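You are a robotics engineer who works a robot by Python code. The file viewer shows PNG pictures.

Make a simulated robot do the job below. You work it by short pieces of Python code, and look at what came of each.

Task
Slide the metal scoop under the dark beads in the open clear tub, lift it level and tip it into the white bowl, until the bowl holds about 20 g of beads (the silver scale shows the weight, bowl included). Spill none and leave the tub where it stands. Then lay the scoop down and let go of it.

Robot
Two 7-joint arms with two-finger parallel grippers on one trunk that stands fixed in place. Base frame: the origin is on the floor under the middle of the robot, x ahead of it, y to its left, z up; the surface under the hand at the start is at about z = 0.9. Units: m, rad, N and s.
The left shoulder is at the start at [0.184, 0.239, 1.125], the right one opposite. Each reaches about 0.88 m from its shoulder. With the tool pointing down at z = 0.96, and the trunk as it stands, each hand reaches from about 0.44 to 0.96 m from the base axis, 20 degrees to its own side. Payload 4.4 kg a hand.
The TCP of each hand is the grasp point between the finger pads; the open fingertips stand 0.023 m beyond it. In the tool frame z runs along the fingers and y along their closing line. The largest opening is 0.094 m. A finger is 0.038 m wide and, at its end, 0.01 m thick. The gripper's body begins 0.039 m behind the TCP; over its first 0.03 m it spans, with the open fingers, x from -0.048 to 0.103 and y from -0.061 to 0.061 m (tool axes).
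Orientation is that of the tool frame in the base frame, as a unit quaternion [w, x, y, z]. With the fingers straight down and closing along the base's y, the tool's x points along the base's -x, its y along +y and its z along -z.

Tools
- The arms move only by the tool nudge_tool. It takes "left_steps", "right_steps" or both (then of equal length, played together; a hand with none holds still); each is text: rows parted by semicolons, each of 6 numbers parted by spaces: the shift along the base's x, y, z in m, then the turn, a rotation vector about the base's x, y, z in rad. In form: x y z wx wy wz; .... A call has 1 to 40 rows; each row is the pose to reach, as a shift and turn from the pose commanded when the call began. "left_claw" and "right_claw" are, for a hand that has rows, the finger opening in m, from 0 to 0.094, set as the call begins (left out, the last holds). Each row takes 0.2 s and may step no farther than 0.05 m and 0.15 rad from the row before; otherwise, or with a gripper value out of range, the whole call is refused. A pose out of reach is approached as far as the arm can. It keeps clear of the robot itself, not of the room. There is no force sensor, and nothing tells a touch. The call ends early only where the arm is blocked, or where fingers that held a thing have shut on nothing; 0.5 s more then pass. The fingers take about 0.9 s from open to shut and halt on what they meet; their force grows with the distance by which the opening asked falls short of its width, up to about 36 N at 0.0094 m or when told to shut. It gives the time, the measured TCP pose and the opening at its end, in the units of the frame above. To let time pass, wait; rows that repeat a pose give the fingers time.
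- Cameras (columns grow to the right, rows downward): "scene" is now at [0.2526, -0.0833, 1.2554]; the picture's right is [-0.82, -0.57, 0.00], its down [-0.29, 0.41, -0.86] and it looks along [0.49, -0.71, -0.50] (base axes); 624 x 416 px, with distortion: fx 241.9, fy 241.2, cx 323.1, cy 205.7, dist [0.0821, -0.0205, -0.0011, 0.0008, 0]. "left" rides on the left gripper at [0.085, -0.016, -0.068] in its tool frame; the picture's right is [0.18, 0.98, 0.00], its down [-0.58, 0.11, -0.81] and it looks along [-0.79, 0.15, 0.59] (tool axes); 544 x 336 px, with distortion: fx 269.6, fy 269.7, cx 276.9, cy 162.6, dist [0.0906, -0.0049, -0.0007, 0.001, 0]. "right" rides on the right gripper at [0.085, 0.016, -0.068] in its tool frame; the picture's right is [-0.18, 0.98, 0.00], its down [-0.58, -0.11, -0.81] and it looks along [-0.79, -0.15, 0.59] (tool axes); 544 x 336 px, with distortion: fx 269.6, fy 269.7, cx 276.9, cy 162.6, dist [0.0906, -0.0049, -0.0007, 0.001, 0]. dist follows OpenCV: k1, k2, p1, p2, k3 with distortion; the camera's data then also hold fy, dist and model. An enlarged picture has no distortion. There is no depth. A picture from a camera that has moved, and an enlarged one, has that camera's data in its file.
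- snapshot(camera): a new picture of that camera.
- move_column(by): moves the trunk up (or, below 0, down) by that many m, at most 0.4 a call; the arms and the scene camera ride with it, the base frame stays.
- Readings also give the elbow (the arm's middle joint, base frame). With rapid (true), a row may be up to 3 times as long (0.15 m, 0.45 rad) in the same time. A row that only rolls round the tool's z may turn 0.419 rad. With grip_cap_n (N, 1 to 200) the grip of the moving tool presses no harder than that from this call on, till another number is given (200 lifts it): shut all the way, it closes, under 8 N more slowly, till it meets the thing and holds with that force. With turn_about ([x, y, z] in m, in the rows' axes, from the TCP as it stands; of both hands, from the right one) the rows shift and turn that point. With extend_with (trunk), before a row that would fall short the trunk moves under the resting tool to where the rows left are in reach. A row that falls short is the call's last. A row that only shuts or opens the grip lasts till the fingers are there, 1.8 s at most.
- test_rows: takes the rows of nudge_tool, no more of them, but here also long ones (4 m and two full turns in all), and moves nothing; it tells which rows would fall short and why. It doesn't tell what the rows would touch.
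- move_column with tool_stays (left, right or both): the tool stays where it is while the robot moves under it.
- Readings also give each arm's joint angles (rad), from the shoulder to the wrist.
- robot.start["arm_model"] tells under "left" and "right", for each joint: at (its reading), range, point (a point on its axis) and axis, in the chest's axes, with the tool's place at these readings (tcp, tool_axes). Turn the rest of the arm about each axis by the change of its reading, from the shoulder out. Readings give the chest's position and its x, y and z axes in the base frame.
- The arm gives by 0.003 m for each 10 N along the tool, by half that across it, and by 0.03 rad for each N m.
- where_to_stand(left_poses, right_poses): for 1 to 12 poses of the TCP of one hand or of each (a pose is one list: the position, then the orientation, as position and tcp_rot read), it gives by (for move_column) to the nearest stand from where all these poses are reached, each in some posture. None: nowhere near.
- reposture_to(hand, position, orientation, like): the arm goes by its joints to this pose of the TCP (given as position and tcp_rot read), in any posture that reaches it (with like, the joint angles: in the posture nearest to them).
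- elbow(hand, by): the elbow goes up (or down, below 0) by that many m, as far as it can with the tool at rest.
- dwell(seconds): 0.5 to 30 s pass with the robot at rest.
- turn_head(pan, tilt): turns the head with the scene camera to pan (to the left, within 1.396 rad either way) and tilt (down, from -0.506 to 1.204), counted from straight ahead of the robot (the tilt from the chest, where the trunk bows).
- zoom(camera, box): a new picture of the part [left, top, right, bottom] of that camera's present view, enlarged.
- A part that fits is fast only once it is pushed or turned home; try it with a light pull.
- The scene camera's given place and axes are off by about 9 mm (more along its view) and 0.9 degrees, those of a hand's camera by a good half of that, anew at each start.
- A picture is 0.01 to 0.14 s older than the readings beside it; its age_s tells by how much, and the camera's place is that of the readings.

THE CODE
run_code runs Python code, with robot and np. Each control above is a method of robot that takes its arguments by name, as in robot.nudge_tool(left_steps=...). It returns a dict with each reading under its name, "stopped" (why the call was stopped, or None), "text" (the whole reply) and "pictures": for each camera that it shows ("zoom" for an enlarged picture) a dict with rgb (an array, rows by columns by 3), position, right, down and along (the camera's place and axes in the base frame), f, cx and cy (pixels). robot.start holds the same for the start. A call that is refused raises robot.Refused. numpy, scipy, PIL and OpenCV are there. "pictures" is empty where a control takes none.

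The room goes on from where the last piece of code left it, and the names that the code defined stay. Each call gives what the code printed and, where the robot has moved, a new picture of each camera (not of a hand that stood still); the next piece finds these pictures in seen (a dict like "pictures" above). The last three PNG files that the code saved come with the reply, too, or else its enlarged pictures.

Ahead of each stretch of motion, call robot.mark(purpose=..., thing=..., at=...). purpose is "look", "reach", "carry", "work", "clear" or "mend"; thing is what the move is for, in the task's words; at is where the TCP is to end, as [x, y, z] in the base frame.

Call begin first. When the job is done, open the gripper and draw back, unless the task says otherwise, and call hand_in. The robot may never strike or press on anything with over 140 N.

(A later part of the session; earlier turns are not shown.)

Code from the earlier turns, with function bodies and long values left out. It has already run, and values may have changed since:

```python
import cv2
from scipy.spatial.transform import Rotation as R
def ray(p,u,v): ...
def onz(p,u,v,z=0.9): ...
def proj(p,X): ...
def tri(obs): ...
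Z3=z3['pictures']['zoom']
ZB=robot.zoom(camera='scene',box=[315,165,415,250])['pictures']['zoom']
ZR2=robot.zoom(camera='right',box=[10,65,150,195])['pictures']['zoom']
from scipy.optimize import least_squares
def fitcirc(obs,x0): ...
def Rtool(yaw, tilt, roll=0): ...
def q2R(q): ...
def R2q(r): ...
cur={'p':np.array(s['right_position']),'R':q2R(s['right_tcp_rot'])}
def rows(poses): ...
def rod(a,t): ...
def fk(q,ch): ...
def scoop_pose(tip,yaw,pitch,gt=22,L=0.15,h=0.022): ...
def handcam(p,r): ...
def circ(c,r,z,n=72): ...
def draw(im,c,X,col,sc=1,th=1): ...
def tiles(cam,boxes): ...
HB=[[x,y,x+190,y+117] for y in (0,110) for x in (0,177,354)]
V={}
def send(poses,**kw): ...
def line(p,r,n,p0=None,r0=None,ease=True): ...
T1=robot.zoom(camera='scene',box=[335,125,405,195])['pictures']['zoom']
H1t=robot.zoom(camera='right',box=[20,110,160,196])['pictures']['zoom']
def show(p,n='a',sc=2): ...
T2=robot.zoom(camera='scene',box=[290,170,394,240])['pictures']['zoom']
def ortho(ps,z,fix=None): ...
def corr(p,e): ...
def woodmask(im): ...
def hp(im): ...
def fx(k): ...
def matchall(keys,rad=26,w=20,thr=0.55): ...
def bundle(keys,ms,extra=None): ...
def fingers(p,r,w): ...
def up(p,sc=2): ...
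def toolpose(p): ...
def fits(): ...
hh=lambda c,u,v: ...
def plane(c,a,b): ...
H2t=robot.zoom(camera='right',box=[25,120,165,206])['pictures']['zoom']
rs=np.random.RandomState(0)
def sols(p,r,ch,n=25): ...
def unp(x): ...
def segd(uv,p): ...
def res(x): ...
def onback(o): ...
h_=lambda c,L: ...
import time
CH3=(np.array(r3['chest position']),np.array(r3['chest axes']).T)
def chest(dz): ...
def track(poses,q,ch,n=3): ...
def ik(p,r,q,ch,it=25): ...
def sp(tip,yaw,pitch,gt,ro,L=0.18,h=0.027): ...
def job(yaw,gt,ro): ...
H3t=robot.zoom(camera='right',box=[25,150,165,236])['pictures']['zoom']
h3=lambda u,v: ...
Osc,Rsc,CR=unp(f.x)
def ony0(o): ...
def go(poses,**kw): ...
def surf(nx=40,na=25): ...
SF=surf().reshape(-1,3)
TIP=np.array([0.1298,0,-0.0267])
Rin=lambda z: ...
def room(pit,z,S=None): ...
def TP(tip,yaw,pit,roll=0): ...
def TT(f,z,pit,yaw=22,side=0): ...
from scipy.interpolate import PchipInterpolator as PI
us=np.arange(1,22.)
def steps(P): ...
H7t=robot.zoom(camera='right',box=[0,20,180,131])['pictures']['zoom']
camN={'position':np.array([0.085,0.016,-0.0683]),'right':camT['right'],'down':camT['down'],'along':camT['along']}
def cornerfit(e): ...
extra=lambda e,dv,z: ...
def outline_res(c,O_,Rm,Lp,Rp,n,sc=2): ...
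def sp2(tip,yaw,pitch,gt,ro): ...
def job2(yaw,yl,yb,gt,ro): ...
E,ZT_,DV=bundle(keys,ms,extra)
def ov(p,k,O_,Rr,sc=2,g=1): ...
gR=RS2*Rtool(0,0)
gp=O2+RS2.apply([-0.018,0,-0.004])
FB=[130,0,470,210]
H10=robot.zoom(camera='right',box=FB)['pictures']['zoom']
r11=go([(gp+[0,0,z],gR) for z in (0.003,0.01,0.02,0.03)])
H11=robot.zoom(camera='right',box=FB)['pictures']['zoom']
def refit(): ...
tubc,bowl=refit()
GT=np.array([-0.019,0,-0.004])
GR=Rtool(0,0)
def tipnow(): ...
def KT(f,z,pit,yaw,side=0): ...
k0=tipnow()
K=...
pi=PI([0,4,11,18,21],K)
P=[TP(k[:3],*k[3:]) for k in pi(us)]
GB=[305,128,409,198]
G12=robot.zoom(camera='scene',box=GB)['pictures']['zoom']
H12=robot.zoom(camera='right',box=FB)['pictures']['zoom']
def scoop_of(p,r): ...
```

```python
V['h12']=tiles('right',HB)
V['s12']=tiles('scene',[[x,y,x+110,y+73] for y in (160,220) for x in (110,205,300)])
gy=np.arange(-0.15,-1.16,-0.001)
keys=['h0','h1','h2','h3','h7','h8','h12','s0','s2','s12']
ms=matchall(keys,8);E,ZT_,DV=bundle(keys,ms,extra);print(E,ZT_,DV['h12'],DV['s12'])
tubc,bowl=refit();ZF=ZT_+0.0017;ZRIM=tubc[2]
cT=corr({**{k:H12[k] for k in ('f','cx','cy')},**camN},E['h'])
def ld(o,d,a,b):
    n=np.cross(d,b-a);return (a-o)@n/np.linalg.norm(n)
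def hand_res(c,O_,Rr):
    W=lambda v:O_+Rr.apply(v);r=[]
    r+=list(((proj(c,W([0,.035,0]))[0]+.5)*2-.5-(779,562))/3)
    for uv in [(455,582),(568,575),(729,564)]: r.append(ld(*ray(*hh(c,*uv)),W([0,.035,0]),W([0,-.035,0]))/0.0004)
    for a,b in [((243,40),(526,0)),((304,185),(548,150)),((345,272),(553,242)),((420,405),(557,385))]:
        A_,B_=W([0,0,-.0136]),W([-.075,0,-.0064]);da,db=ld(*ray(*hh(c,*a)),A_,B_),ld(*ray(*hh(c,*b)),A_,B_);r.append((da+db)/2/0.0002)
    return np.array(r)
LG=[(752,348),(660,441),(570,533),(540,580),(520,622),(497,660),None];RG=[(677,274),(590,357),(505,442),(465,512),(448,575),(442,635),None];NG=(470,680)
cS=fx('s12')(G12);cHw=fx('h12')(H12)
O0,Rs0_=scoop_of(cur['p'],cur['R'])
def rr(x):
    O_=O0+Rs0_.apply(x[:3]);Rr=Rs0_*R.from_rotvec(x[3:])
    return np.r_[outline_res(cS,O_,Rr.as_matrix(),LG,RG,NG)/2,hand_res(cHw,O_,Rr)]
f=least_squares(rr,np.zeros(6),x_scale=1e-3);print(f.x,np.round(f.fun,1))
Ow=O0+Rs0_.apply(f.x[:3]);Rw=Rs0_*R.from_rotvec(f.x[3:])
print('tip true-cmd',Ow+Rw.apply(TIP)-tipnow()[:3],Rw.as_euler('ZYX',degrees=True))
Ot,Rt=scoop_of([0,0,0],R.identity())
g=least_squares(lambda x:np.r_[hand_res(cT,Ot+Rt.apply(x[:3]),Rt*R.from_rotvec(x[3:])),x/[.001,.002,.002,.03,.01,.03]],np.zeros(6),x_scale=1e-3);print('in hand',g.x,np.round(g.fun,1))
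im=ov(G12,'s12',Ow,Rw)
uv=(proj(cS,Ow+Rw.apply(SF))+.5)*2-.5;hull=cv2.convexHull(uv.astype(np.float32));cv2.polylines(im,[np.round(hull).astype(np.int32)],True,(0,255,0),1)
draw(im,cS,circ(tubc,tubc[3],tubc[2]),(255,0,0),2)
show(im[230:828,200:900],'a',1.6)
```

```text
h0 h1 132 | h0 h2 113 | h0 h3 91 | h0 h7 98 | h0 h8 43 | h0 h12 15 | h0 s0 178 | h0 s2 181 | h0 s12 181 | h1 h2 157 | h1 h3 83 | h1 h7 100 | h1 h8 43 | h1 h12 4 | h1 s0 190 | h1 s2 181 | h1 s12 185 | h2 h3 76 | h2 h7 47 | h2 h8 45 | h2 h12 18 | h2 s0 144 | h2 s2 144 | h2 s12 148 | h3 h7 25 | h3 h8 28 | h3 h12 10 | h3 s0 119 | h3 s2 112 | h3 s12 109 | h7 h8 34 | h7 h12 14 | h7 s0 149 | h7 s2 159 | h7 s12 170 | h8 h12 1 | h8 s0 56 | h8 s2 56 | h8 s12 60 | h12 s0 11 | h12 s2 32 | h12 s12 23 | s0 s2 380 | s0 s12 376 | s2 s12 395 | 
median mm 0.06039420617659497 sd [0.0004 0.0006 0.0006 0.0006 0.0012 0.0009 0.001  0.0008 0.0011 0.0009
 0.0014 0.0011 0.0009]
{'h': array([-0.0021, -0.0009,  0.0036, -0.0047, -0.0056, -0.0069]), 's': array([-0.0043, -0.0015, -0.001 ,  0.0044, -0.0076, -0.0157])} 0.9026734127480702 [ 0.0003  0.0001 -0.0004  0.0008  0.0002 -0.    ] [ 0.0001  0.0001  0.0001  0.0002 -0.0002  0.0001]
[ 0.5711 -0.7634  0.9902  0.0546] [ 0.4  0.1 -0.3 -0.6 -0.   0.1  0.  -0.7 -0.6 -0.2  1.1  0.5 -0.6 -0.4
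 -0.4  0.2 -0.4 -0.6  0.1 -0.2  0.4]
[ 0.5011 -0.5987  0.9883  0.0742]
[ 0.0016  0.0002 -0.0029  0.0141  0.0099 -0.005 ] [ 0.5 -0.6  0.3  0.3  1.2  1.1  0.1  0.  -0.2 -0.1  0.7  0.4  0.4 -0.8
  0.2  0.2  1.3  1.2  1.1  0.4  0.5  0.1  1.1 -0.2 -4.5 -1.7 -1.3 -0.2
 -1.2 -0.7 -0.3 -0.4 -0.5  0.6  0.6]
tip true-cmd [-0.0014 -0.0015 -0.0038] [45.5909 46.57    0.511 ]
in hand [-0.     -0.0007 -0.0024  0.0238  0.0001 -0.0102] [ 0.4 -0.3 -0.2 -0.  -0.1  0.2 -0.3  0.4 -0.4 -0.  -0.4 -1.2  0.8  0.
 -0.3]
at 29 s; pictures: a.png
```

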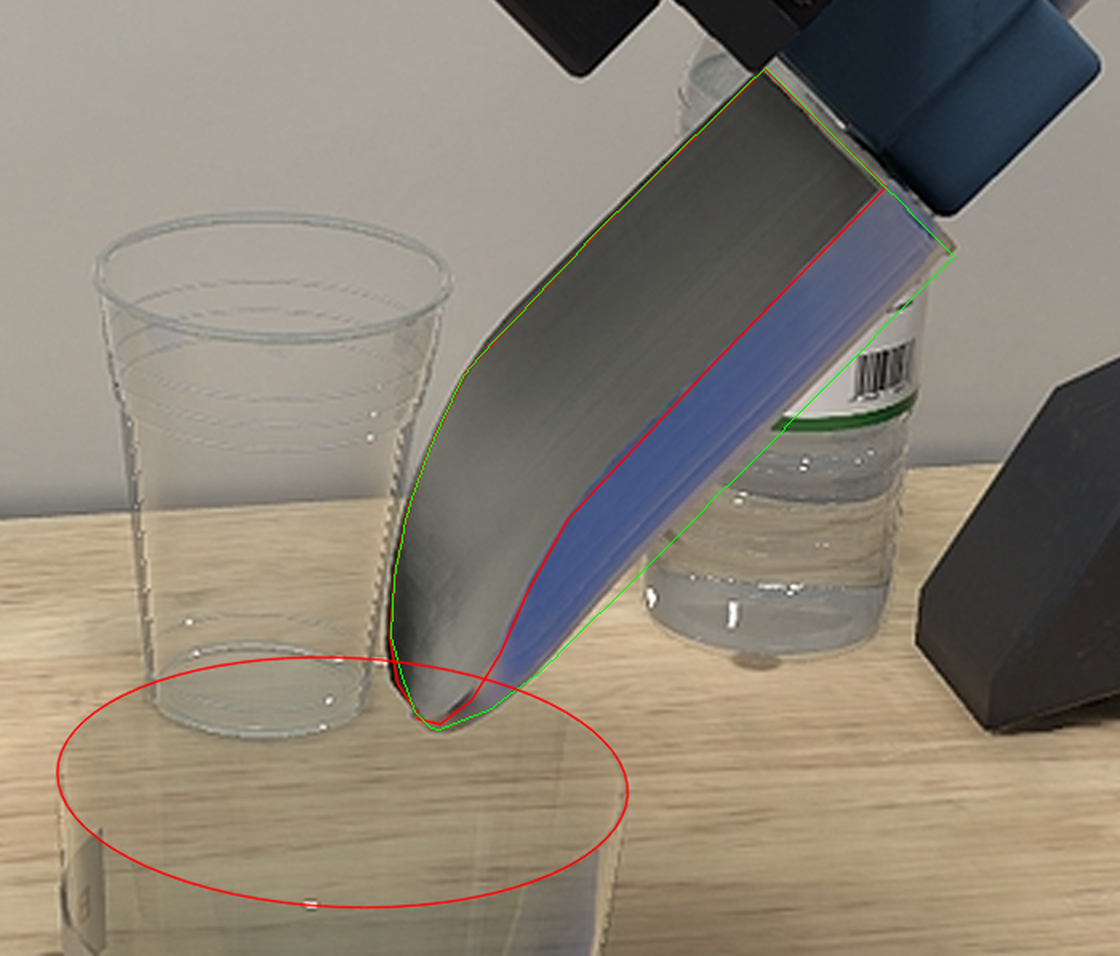

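```python
dx=f.x.copy();dR=R.from_rotvec(dx[3:])
GT=dR.inv().apply(GT-dx[:3]);GR=dR.inv()*GR
print(GT,tipnow(),Ow+Rw.apply(TIP))
from scipy.spatial import cKDTree
def surf2(nx,na):
    S=surf(nx,na);x=S[:,:,0];k=np.interp(x,[0,.03,.06,.085,.11,.13],[1,.94,.89,.9,1,1]);S[:,:,2]*=k;return S.reshape(-1,3)
SD=surf2(200,130);yy,zz=np.meshgrid(np.arange(-.035,.035,.001),np.arange(-.033,0,.001));m_=(yy/.035)**2+(zz/.033)**2<1
SD=np.vstack([SD,np.stack([0*yy[m_],yy[m_],zz[m_]],1)])-TIP;tree=cKDTree(SD)
lo=SD.min(0)-0.006;sh=np.ceil((SD.max(0)+0.006-lo)/0.0007).astype(int)
G=np.stack(np.meshgrid(*[lo[i]+0.0007*np.arange(sh[i]) for i in range(3)],indexing='ij'),-1).reshape(-1,3)
_,NI=tree.query(G,distance_upper_bound=0.0045);NI=np.where(NI>=len(SD),-1,NI).reshape(sh);del G
def dem(X,traj,T,mu=0.25,dt=4e-4):
    r=0.0035;k=1.0e6;c=350;X=X.copy();Vv=np.zeros_like(X);N=len(X);n=int(T/dt);out=[];Fm=0
    TR=traj(np.arange(n+1)*dt) if traj else None
    def cf(nrm,pen,v):
        vn=(v*nrm).sum(1);fn=np.maximum(k*pen-c*vn,0);vt=v-vn[:,None]*nrm;s_=np.sqrt((vt*vt).sum(1))+1e-9
        return fn[:,None]*nrm-vt*(np.minimum(mu*fn,400*s_)/s_)[:,None]
    for i in range(n):
        if i%8==0: pr=cKDTree(X).query_pairs(2*r+0.001,output_type='ndarray');a0,b0=pr.T
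        d=X[a0]-X[b0];L=np.sqrt((d*d).sum(1));m=L<2*r;a,b=a0[m],b0[m]
        f_=cf(d[m]/L[m,None],2*r-L[m],Vv[a]-Vv[b])
        F=np.stack([np.bincount(a,f_[:,j],N)-np.bincount(b,f_[:,j],N) for j in range(3)],1).astype(float);F[:,2]-=9.81
        m=X[:,2]<r;F[m]+=cf(np.tile([0,0,1.],(m.sum(),1)),r-X[m,2],Vv[m])
        rr_=np.hypot(X[:,0],X[:,1]);pen=rr_+r-Rin(X[:,2]+ZF);m=(pen>0)&(pen<r)&(X[:,2]<ZRIM-ZF)
        F[m]+=cf(np.stack([-X[m,0]/rr_[m],-X[m,1]/rr_[m],0.07+0*rr_[m]],1),pen[m],Vv[m])
        if traj:
            f0,z0,p0=TR[i];v0=(TR[i+1]-TR[i])/dt;Rm=rod([0,1,0],np.radians(p0));D=X-[f0,0,z0];Y=D@Rm
            ii=np.clip(np.round((Y-lo)/0.0007).astype(int),0,sh-1);j=NI[ii[:,0],ii[:,1],ii[:,2]];w=np.where(j>=0)[0]
            d=(Y[w]-SD[j[w]])@Rm.T;L=np.sqrt((d*d).sum(1));m=L<r+.0003;w=w[m];om=np.radians(v0[2])
            f_=cf(d[m]/L[m,None],r+.0003-L[m],Vv[w]-np.stack([v0[0]+om*D[w,2],0*w,v0[1]-om*D[w,0]],1));F[w]+=f_;Fm=max(Fm,abs(f_[:,0].sum()))
            if i%1000==999:
                Z=Y+TIP;ins=(Z[:,0]>0)&(Z[:,0]<.13)&(np.abs(Z[:,1])<.036)&((Z[:,2]>0)|((Z[:,1]/.036)**2+(Z[:,2]/.031)**2<1));out.append((int(ins.sum()),round(Fm*0.0003,1)));Fm=0
        Vv+=F*dt;X+=Vv*dt
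    return X,out
g_=np.arange(-.042,.043,.0075);X0=np.array([[x,y,z] for z in np.arange(.004,.03,.0075) for x in g_ for y in g_ if np.hypot(x,y)<.043])[:340];X0+=rs.randn(*X0.shape)*0.00015
t0=time.time();X0,_=dem(X0,None,1.2,0.1);print(len(X0),np.percentile(X0[:,2],[50,80,95,100]),time.time()-t0)
SFF=np.vstack([surf2(60,25)]+[[[x,y,-0.027] for x in np.linspace(-.038,0,8) for y in (-.02,.02)]])
def chk(KK):
    for t,f_,z,p in KK:
        a,b,l=room(p,z+ZF,SFF);print('t%.1f f%.0f z%.0f p%.0f near %.1f far %.1f low %.1f'%(t,f_*1e3,z*1e3,p,(f_-a)*1e3*np.sin(np.radians(max(p,1))),(b-f_)*1e3,(l-ZF)*1e3))
KA=np.array([[0,-.018,.03,64],[.6,-.010,.010,68],[1.2,.002,.003,65],[2,.02,.0025,56],[2.8,.034,.004,48],[3.4,.039,.018,41],[4,.043,.036,32],[4.6,.046,.056,22],[5.2,.047,.076,11],[5.8,.046,.095,0]])
chk(KA)
t0=time.time();X1,o=dem(X0,PI(KA[:,0],KA[:,1:]),5.8);print(o,time.time()-t0)
```

```text
[-0.0206 -0.0004 -0.0013] [ 0.5608 -0.7731  1.0022 45.5909 46.57    0.511 ] [ 0.5608 -0.7731  1.0022]
340 [0.0084 0.0118 0.0145 0.016 ] 1.4454295635223389
t0.0 f-18 z30 p64 near 4.4 far 51.8 low 30.6
t0.6 f-10 z10 p68 near 8.1 far 39.1 low 10.6
t1.2 f2 z3 p65 near 10.9 far 28.5 low 3.6
t2.0 f20 z2 p56 near 9.6 far 15.4 low 3.2
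t2.8 f34 z4 p48 near 3.8 far 5.5 low 4.8
t3.4 f39 z18 p41 near 3.9 far 4.1 low 18.8
t4.0 f43 z36 p32 near 3.3 far 4.1 low 36.8
t4.6 f46 z56 p22 near 5.4 far 3.9 low 56.3
t5.2 f47 z76 p11 near 5.9 far 5.5 low 73.6
t5.8 f46 z95 p0 near 18.3 far 954.0 low 88.5
[(1, np.float64(0.0)), (19, np.float64(0.2)), (43, np.float64(0.3)), (50, np.float64(0.4)), (56, np.float64(0.4)), (62, np.float64(0.5)), (67, np.float64(0.4)), (61, np.float64(0.3)), (54, np.float64(0.1)), (51, np.float64(0.1)), (51, np.float64(0.1)), (50, np.float64(0.1)), (49, np.float64(0.1)), (41, np.float64(0.5))] 10.546782732009888
at 29 s; pictures: none, as the robot has not moved
```

```python
print('outside',(np.hypot(X1[:,0],X1[:,1])>0.055).sum())
KB=np.array([[0,-.018,.03,64],[.6,-.011,.010,68],[1.2,.001,.003,64],[2,.02,.0025,55],[2.8,.034,.004,48],[3.4,.039,.018,41],[4,.043,.036,32],[4.6,.0455,.054,22],[5.0,.043,.063,17.5],[5.6,.033,.070,15.5],[6.2,.028,.088,5],[7.0,.022,.125,-12]])
chk(KB)
for mu in (0.15,0.35):
    X1,o=dem(X0,PI(KB[:,0],KB[:,1:]),7.0,mu);print(mu,[(a,float(b)) for a,b in o],'out',((np.hypot(X1[:,0],X1[:,1])>0.055)&(X1[:,2]<0.08)).sum(),'on',(X1[:,2]>0.085).sum())
```

```text
outside 10
t0.0 f-18 z30 p64 near 4.4 far 51.8 low 30.6
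t0.6 f-11 z10 p68 near 7.2 far 40.1 low 10.6
t1.2 f1 z3 p64 near 8.6 far 30.2 low 3.6
t2.0 f20 z2 p55 near 8.2 far 15.9 low 3.2
t2.8 f34 z4 p48 near 3.8 far 5.5 low 4.8
t3.4 f39 z18 p41 near 3.9 far 4.1 low 18.8
t4.0 f43 z36 p32 near 3.3 far 4.1 low 36.8
t4.6 f46 z54 p22 near 2.8 far 4.2 low 54.3
t5.0 f43 z63 p18 near 2.8 far 7.9 low 62.2
t5.6 f33 z70 p16 near 4.0 far 18.7 low 68.7
t6.2 f28 z88 p5 near 4.2 far 30.6 low 83.8
t7.0 f22 z125 p-12 near 17.8 far 978.0 low 89.8
0.15 [(1, 0.0), (19, 0.1), (37, 0.2), (46, 0.3), (52, 0.4), (58, 0.5), (65, 0.5), (56, 0.3), (49, 0.1), (46, 0.1), (46, 0.1), (42, 0.0), (36, 0.1), (36, 0.0), (36, 0.0), (36, 0.0), (36, 0.0)] out 0 on 36
0.35 [(1, 0.0), (19, 0.1), (40, 0.3), (51, 0.6), (61, 0.6), (68, 0.5), (74, 0.5), (69, 0.3), (67, 0.2), (66, 0.2), (66, 0.1), (62, 0.1), (48, 0.1), (47, 0.0), (46, 0.0), (43, 0.0), (43, 0.0)] out 0 on 43
at 29 s; pictures: none, as the robot has not moved
```

```python
GB=[298,148,402,218]
REF=robot.zoom(camera='scene',box=GB)['pictures']['zoom'];cREF=fx('s12')(REF)
def reg(p,patches=((410,105,540,235),(0,150,120,300))):
    g0=cv2.cvtColor(REF['rgb'],cv2.COLOR_RGB2GRAY).astype(np.float32);g1=cv2.cvtColor(p['rgb'],cv2.COLOR_RGB2GRAY).astype(np.float32);S_=[]
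    for x0,y0,x1,y1 in patches:
        r=cv2.matchTemplate(g1[y0:y1,x0:x1],g0[y0+12:y1-12,x0+12:x1-12],cv2.TM_CCOEFF_NORMED);_,m,_,(u,v)=cv2.minMaxLoc(r)
        if m>0.8 and 0<u<24 and 0<v<24: S_.append([u-12+0.5*(r[v,u-1]-r[v,u+1])/(r[v,u-1]-2*m+r[v,u+1]),v-12+0.5*(r[v-1,u]-r[v+1,u])/(r[v-1,u]-2*m+r[v+1,u])])
    print('shift',np.round(S_,1).tolist());c=dict(cREF);c['rgb']=p['rgb']
    if S_: c['cx']+=np.mean(S_,0)[0];c['cy']+=np.mean(S_,0)[1]
    return c
def look():
    p=reg(robot.zoom(camera='scene',box=GB)['pictures']['zoom']);im=up(p);O_,Rr=scoop_of(cur['p'],cur['R'])
    for sg in (1,-1): draw(im,p,O_+Rr.apply(CR*[1,sg,1]),(255,0,0),2)
    draw(im,p,O_+Rr.apply([[0,.035,0],[0,-.035,0]]),(255,0,0),2)
    draw(im,p,circ(tubc,tubc[3],tubc[2]),(0,200,0),2)
    show(np.hstack([up(p)[200:,260:860],im[200:,260:860]]),'a',1.4)
    h=robot.zoom(camera='right',box=FB)['pictures']['zoom'];e=cv2.Canny(H12['rgb'],40,90);im=h['rgb'].copy();im[(e>0)&(np.arange(544)<395)&(np.arange(544)>95)]=(255,0,0);show(im,'b',1.5)
    return p
def path(KK,k0=None):
    ts=np.array([0]+[k[0] for k in KK]);Ks=np.array([tipnow() if k0 is None else k0]+[k[1] for k in KK]);pi=PI(ts,Ks)
    return [TP(k[:3],*k[3:]) for k in pi(np.arange(1,int(round(ts[-1]/0.2))+1)*0.2)]
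def KF(f_,z,p,yaw): return KT(f_,z+ZF,p,yaw)
P=path([(0.4,KF(-.012,.090,48,46.5)),(1.2,KF(-.012,.06,57,48.5)),(2.0,KF(-.015,.032,65,50))])
robot.mark(purpose='work',thing='dark beads in the open clear tub',at=list(P[-1][0]))
r13=go(P);G13=look()
```

```text
t 31.3 stopped None pos [ 0.5332 -0.8083  1.0846] err [-0.0025 -0.0021  0.0012] rot err [ 0.0005 -0.0029  0.0007] w 0.0178 q [1.321, 1.295, -1.672, 0.71, 1.005, -1.686, -1.155]
shift [[0.20000000298023224, 0.10000000149011612]]
at 31 s; pictures: scene, right, a.png, b.png
```

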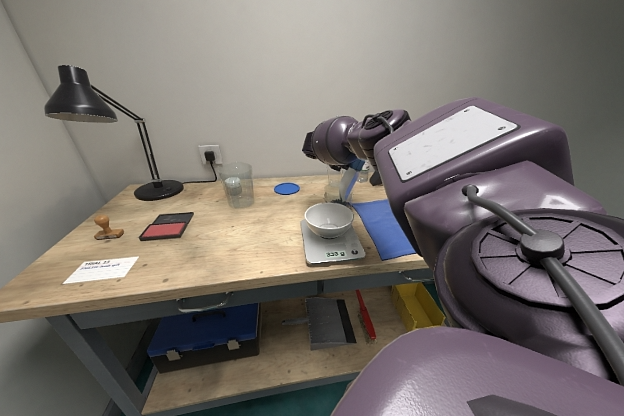

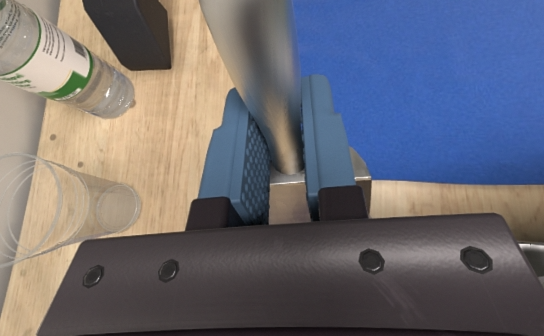

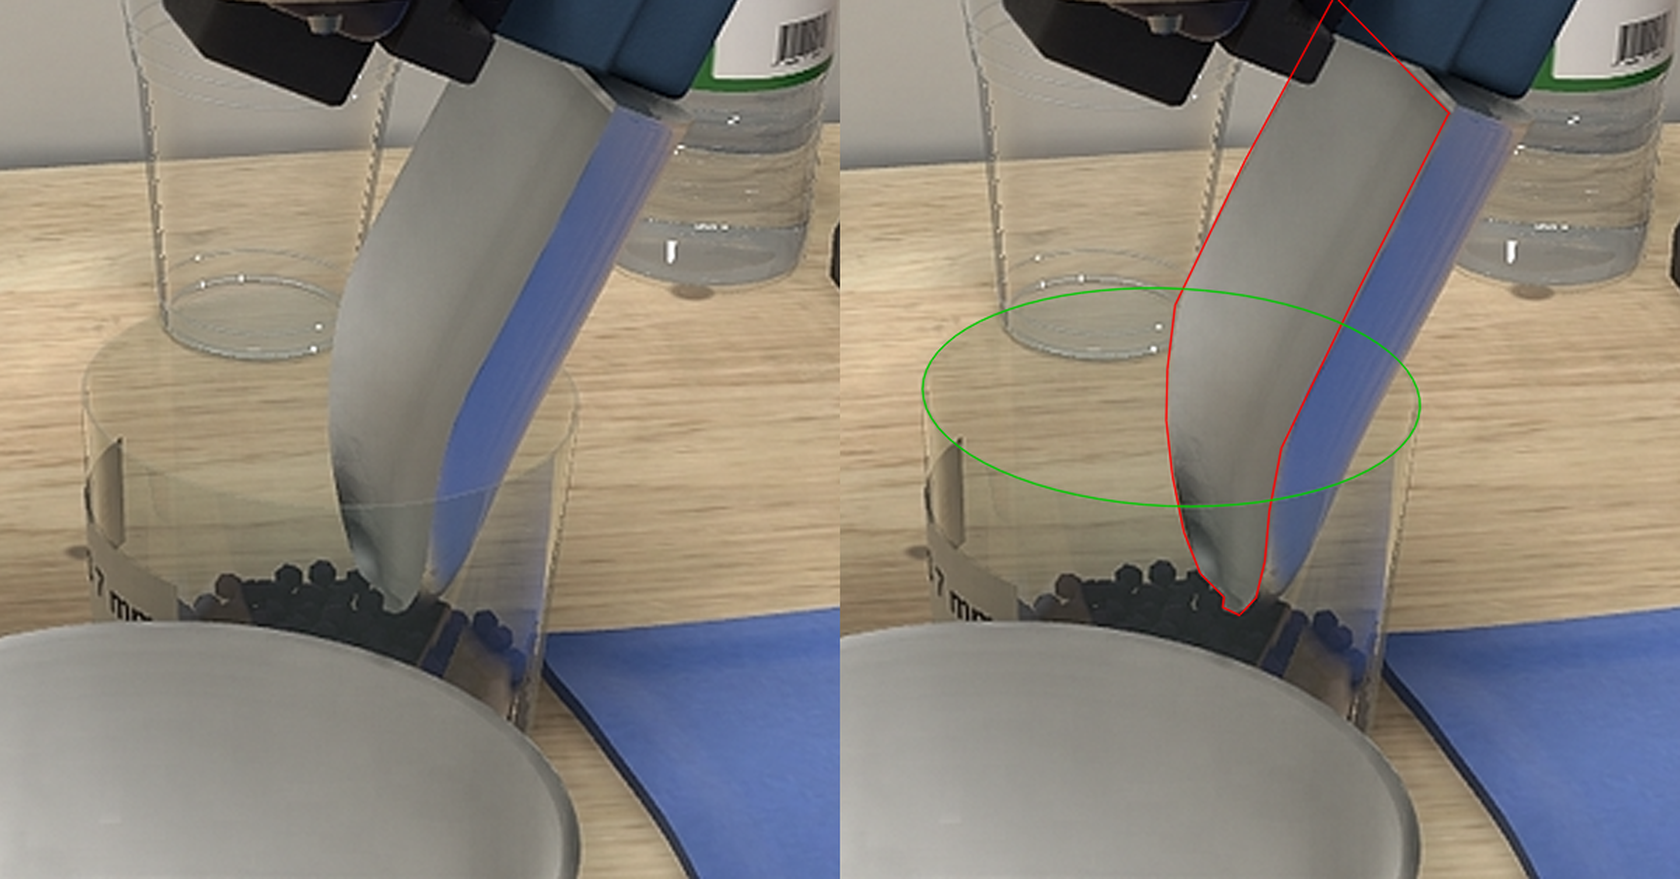

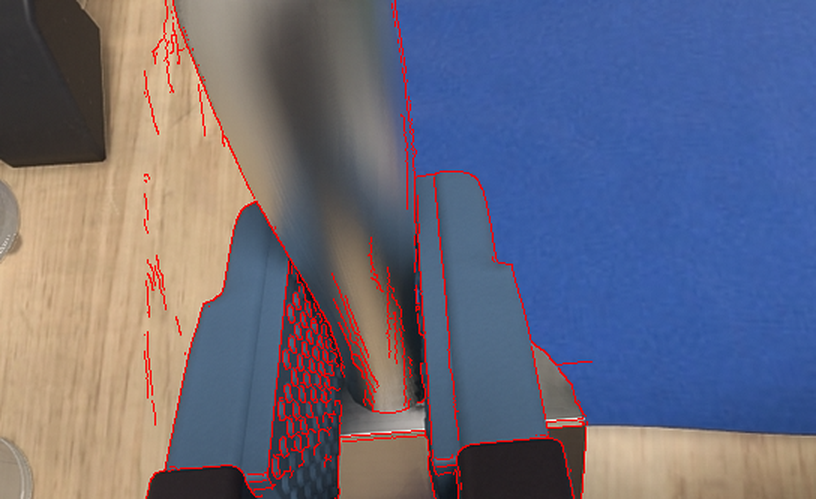

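```python
P=path([(0.8,KF(-.011,.010,68,50)),(1.4,KF(.001,.0035,64,49.5)),(2.2,KF(.02,.003,55,47)),(3.0,KF(.033,.0045,48.5,45))])
robot.mark(purpose='work',thing='dark beads in the open clear tub',at=list(P[-1][0]))
r14=go(P);G14=look()
```

```text
t 34.8 stopped None pos [ 0.5368 -0.7979  1.0409] err [-0.0009 -0.0006  0.0026] rot err [-0.0007 -0.0025  0.0043] w 0.0178 q [1.237, 1.271, -1.513, 0.616, 1.192, -1.616, -1.148]
shift [[-0.4000000059604645, 0.800000011920929]]
at 35 s; pictures: scene, right, a.png, b.png
```

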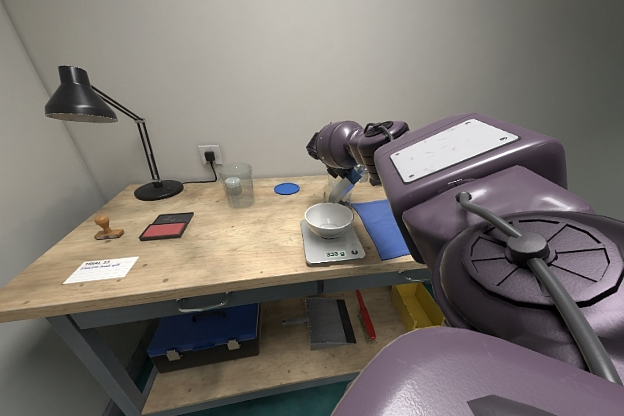

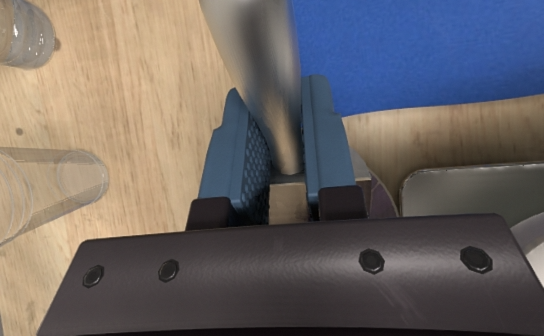

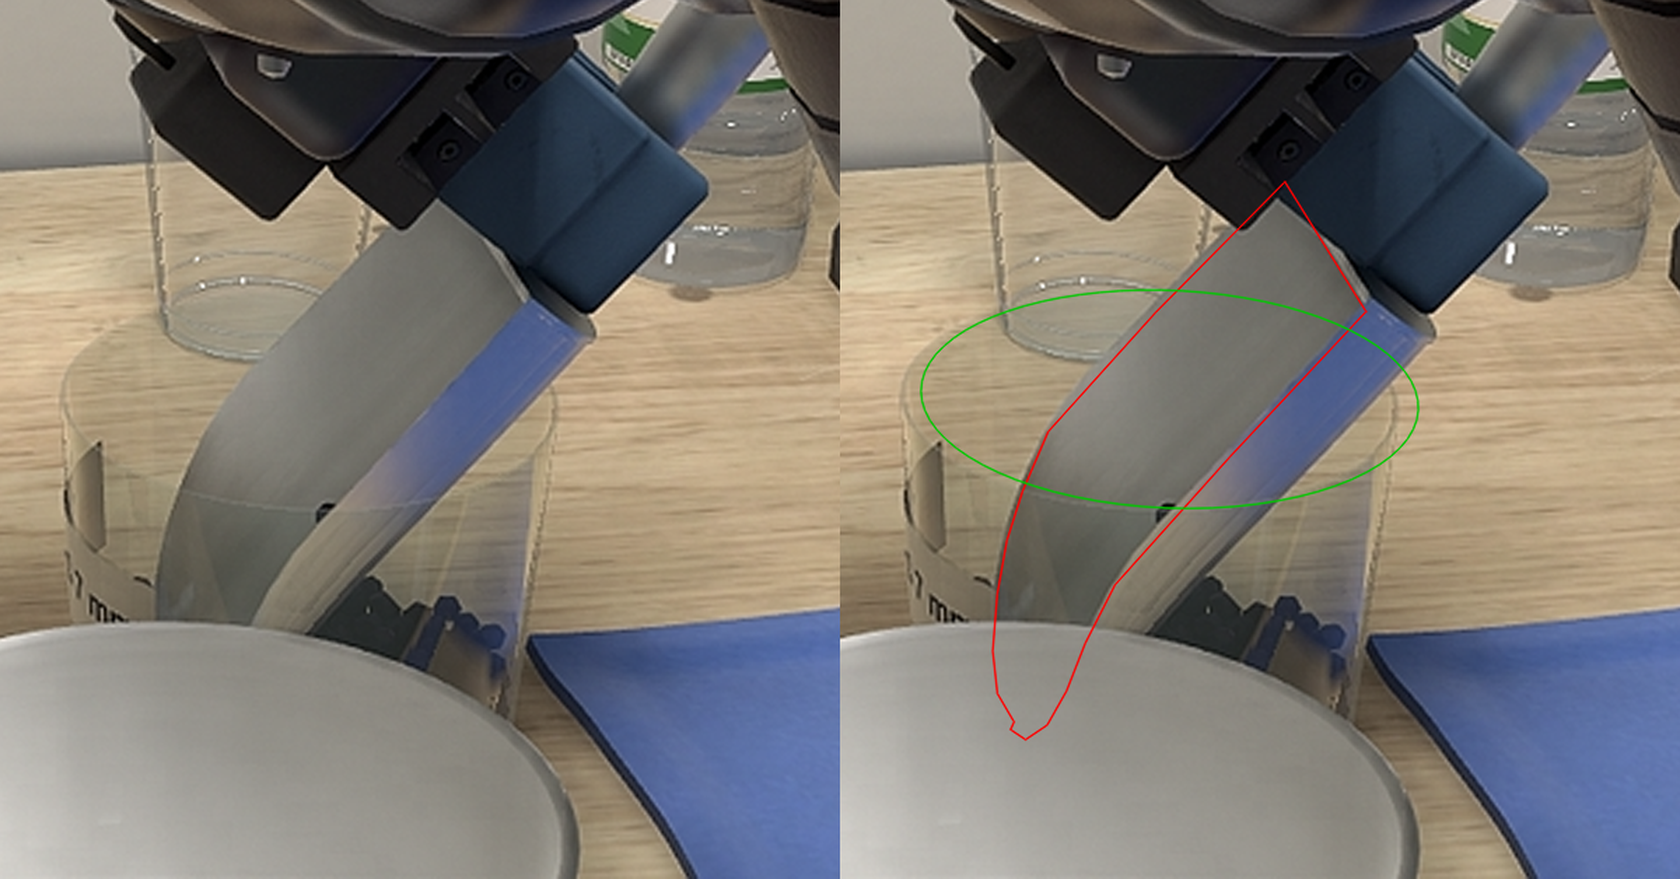

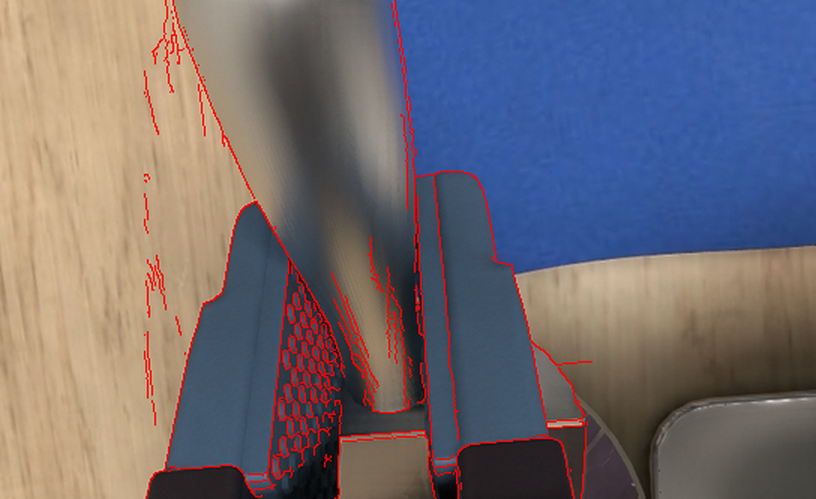

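```python
G14b=look()
H14=robot.zoom(camera='right',box=[320,140,460,226]);print(H14['text']);H14=H14['pictures']['zoom']
im=np.clip(up(H14)*1.5,0,255).astype(np.uint8);c=fx('h')(H14);draw(im,c,circ(tubc,tubc[3],tubc[2]),(0,200,0),2);draw(im,c,circ(tubc,0.049,ZT_),(0,200,0),2);show(im,'b',1)
show(G14b,'c')
```

```text
shift [[-0.5, 0.800000011920929]]
3.90 times; it has an f, cx and cy of its own
at 39 s; pictures: a.png, b.png, c.png
```

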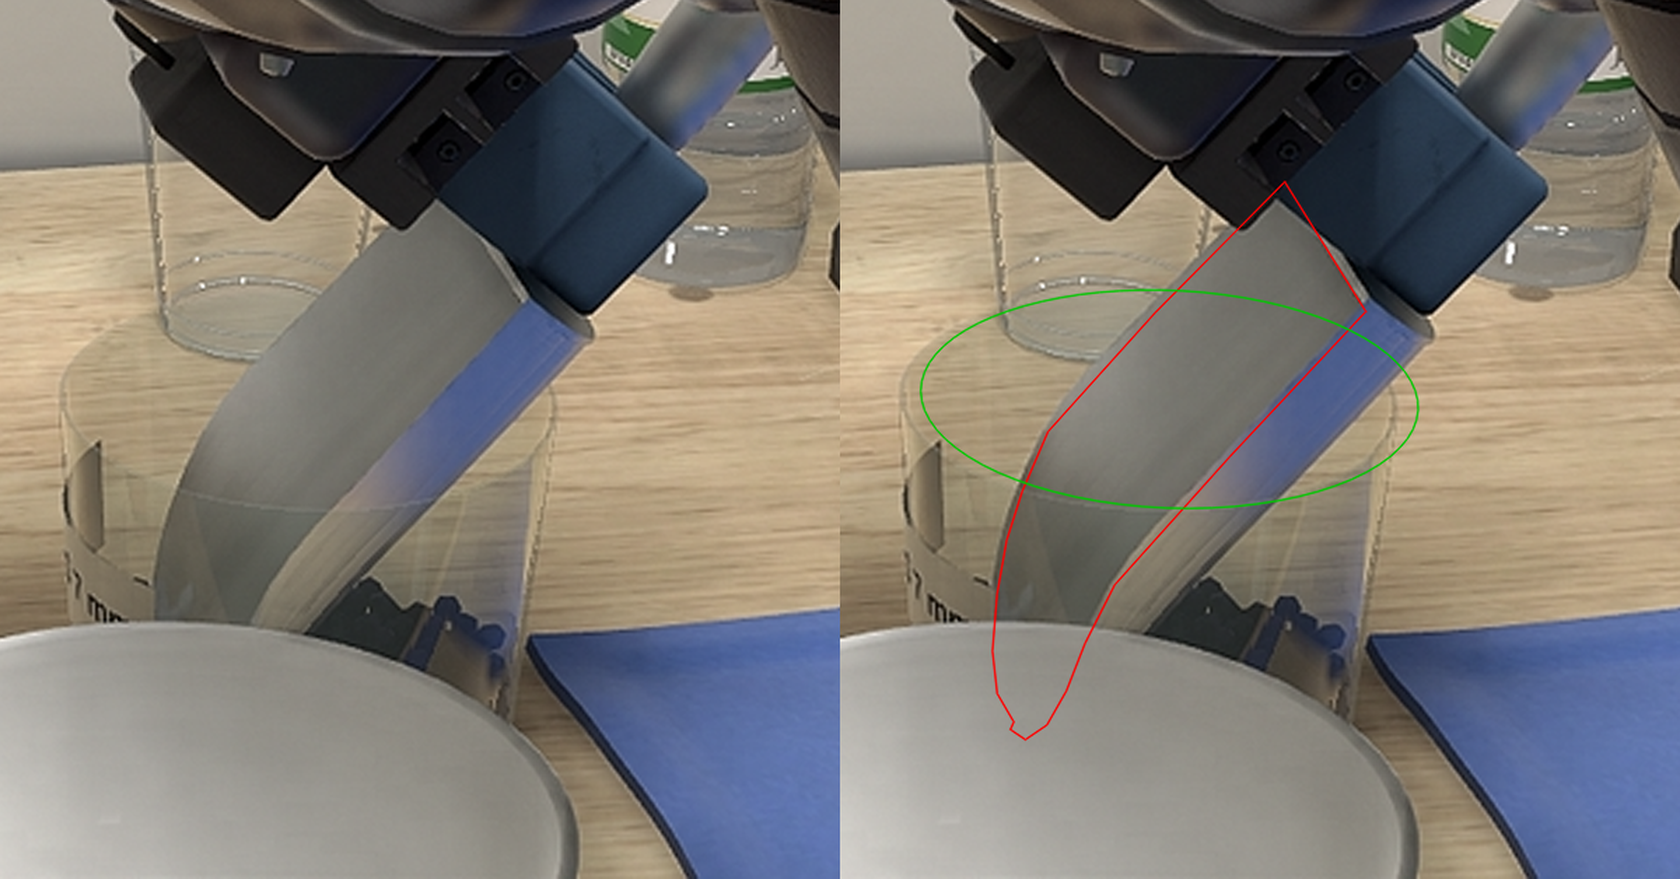

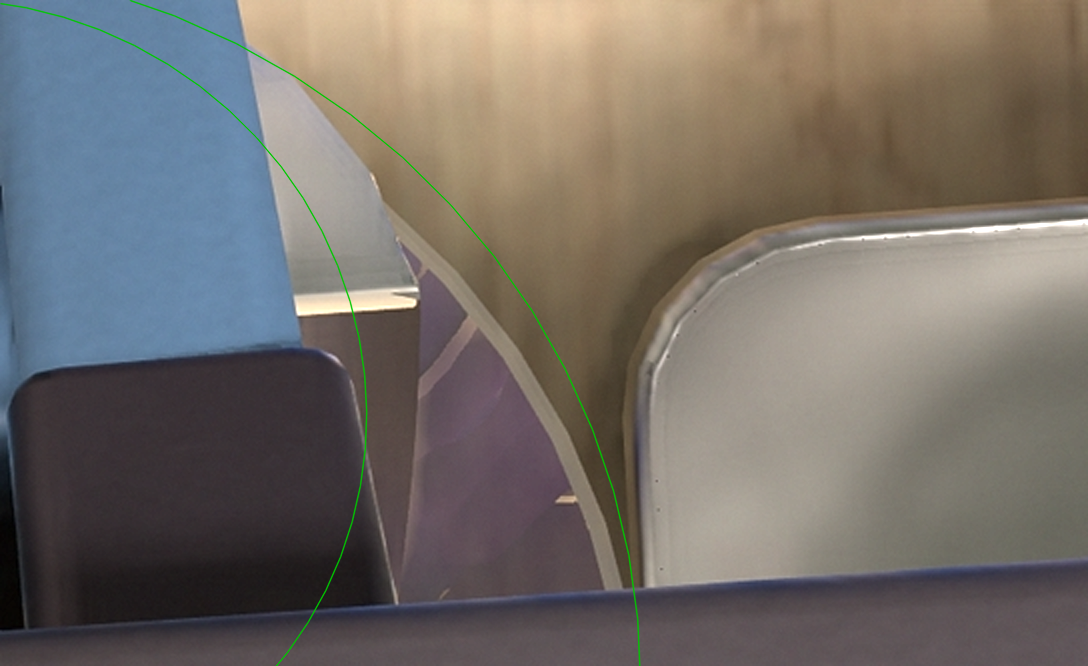

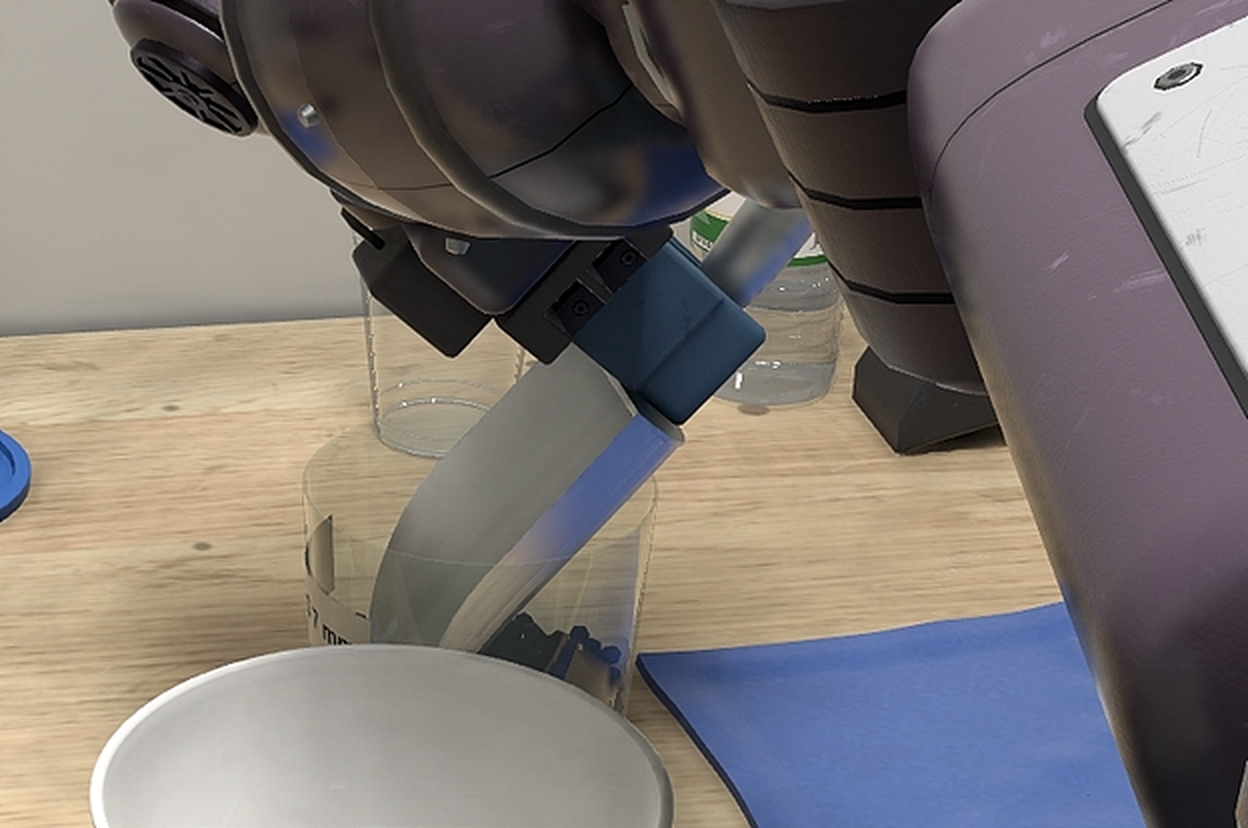

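```python
tub0=tubc.copy()
def fit_tub(obs):
    X=np.array([onz(*o,tubc[2])[:2] for o in obs]);f=least_squares(lambda c:(np.linalg.norm(X-c,axis=1)-tubc[3])*1000,tubc[:2]);print('tub moved',(f.x-tub0[:2])*1000,np.round(f.fun,1));return f.x
fit_tub(h_(G14b,[(303,480),(657,492),(490,565)]))
tubc[:2]=fit_tub(h_(G14b,[(303,480),(657,492),(490,565)])+h_(fx('h')(H14),[(390,205),(500,325),(575,440),(622,585)]))
P=path([(0.8,KF(.036,.018,42.5,43)),(1.4,KF(.042,.036,32.5,41)),(2.0,KF(.0445,.054,22.5,39)),(2.4,KF(.042,.063,18,38)),(3.0,KF(.033,.070,15.5,37))])
robot.mark(purpose='work',thing='dark beads in the open clear tub',at=list(P[-1][0]))
r15=go(P);G15=look()
```

```text
tub moved [2.9076 3.9038] [-0.3 -0.3  0. ]
tub moved [3.2528 3.5666] [-0.3 -0.1  0.5  0.  -0.2  0.  -0.4]
t 42.2 stopped None pos [ 0.4889 -0.8256  1.0391] err [-0.0018 -0.0022  0.0001] rot err [-0.0018 -0.0029  0.0027] w 0.0178 q [1.073, 1.501, -1.292, 0.705, 1.674, -1.45, -1.196]
shift [[0.0, -0.10000000149011612]]
at 43 s; pictures: scene, right, a.png, b.png
```

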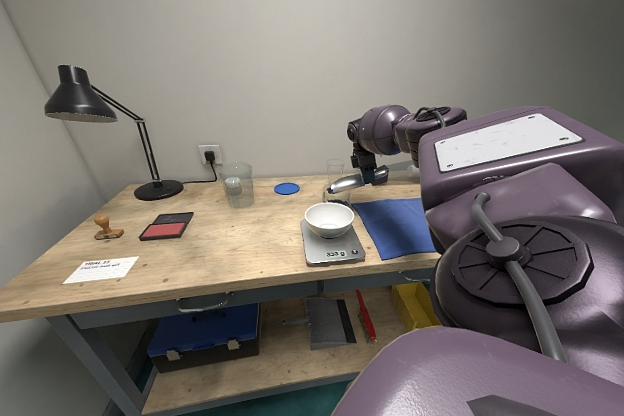

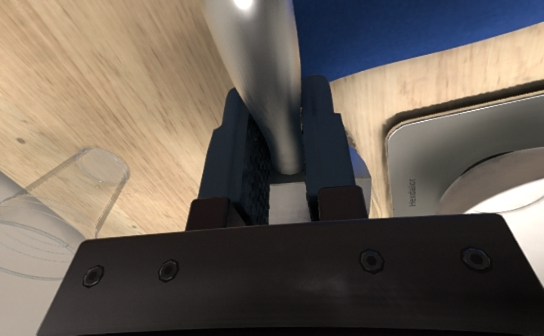

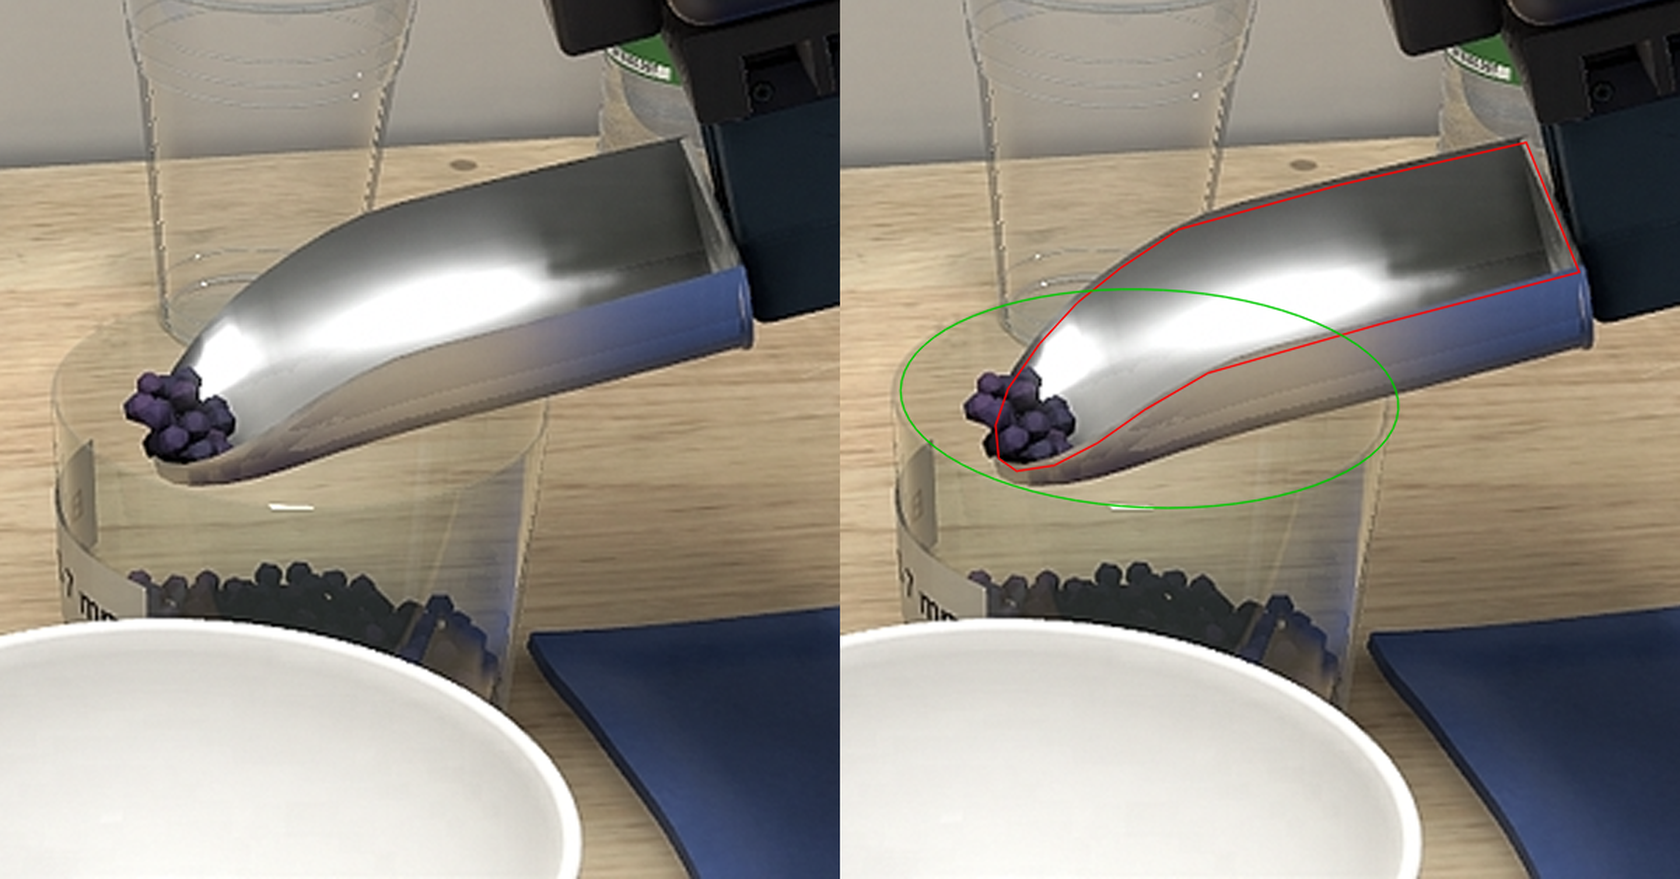

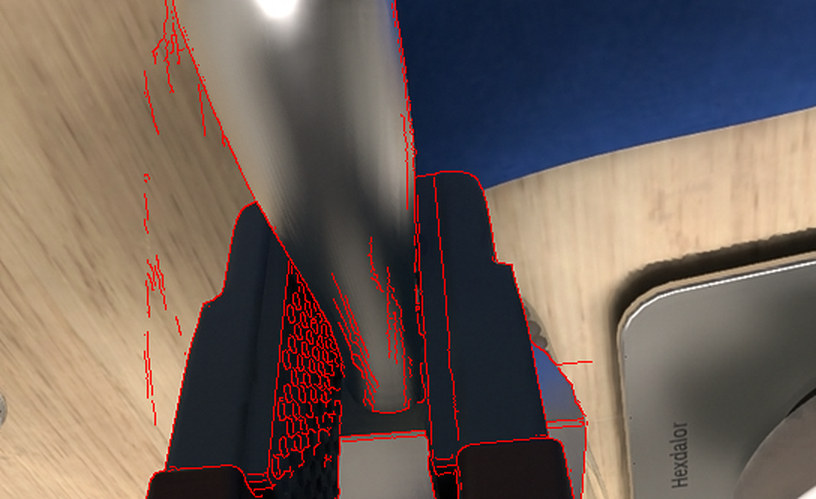

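```python
G15b=look()
show(up(G15b)[400:600,280:580],'a',4)
W15=robot.zoom(camera='scene',box=[230,150,438,289]);print(W15['text']);show(W15['pictures']['zoom'],'b')
```

```text
shift [[-0.0, -0.10000000149011612]]
2.99 times; it has an f, cx and cy of its own
at 46 s; pictures: a.png, b.png
```

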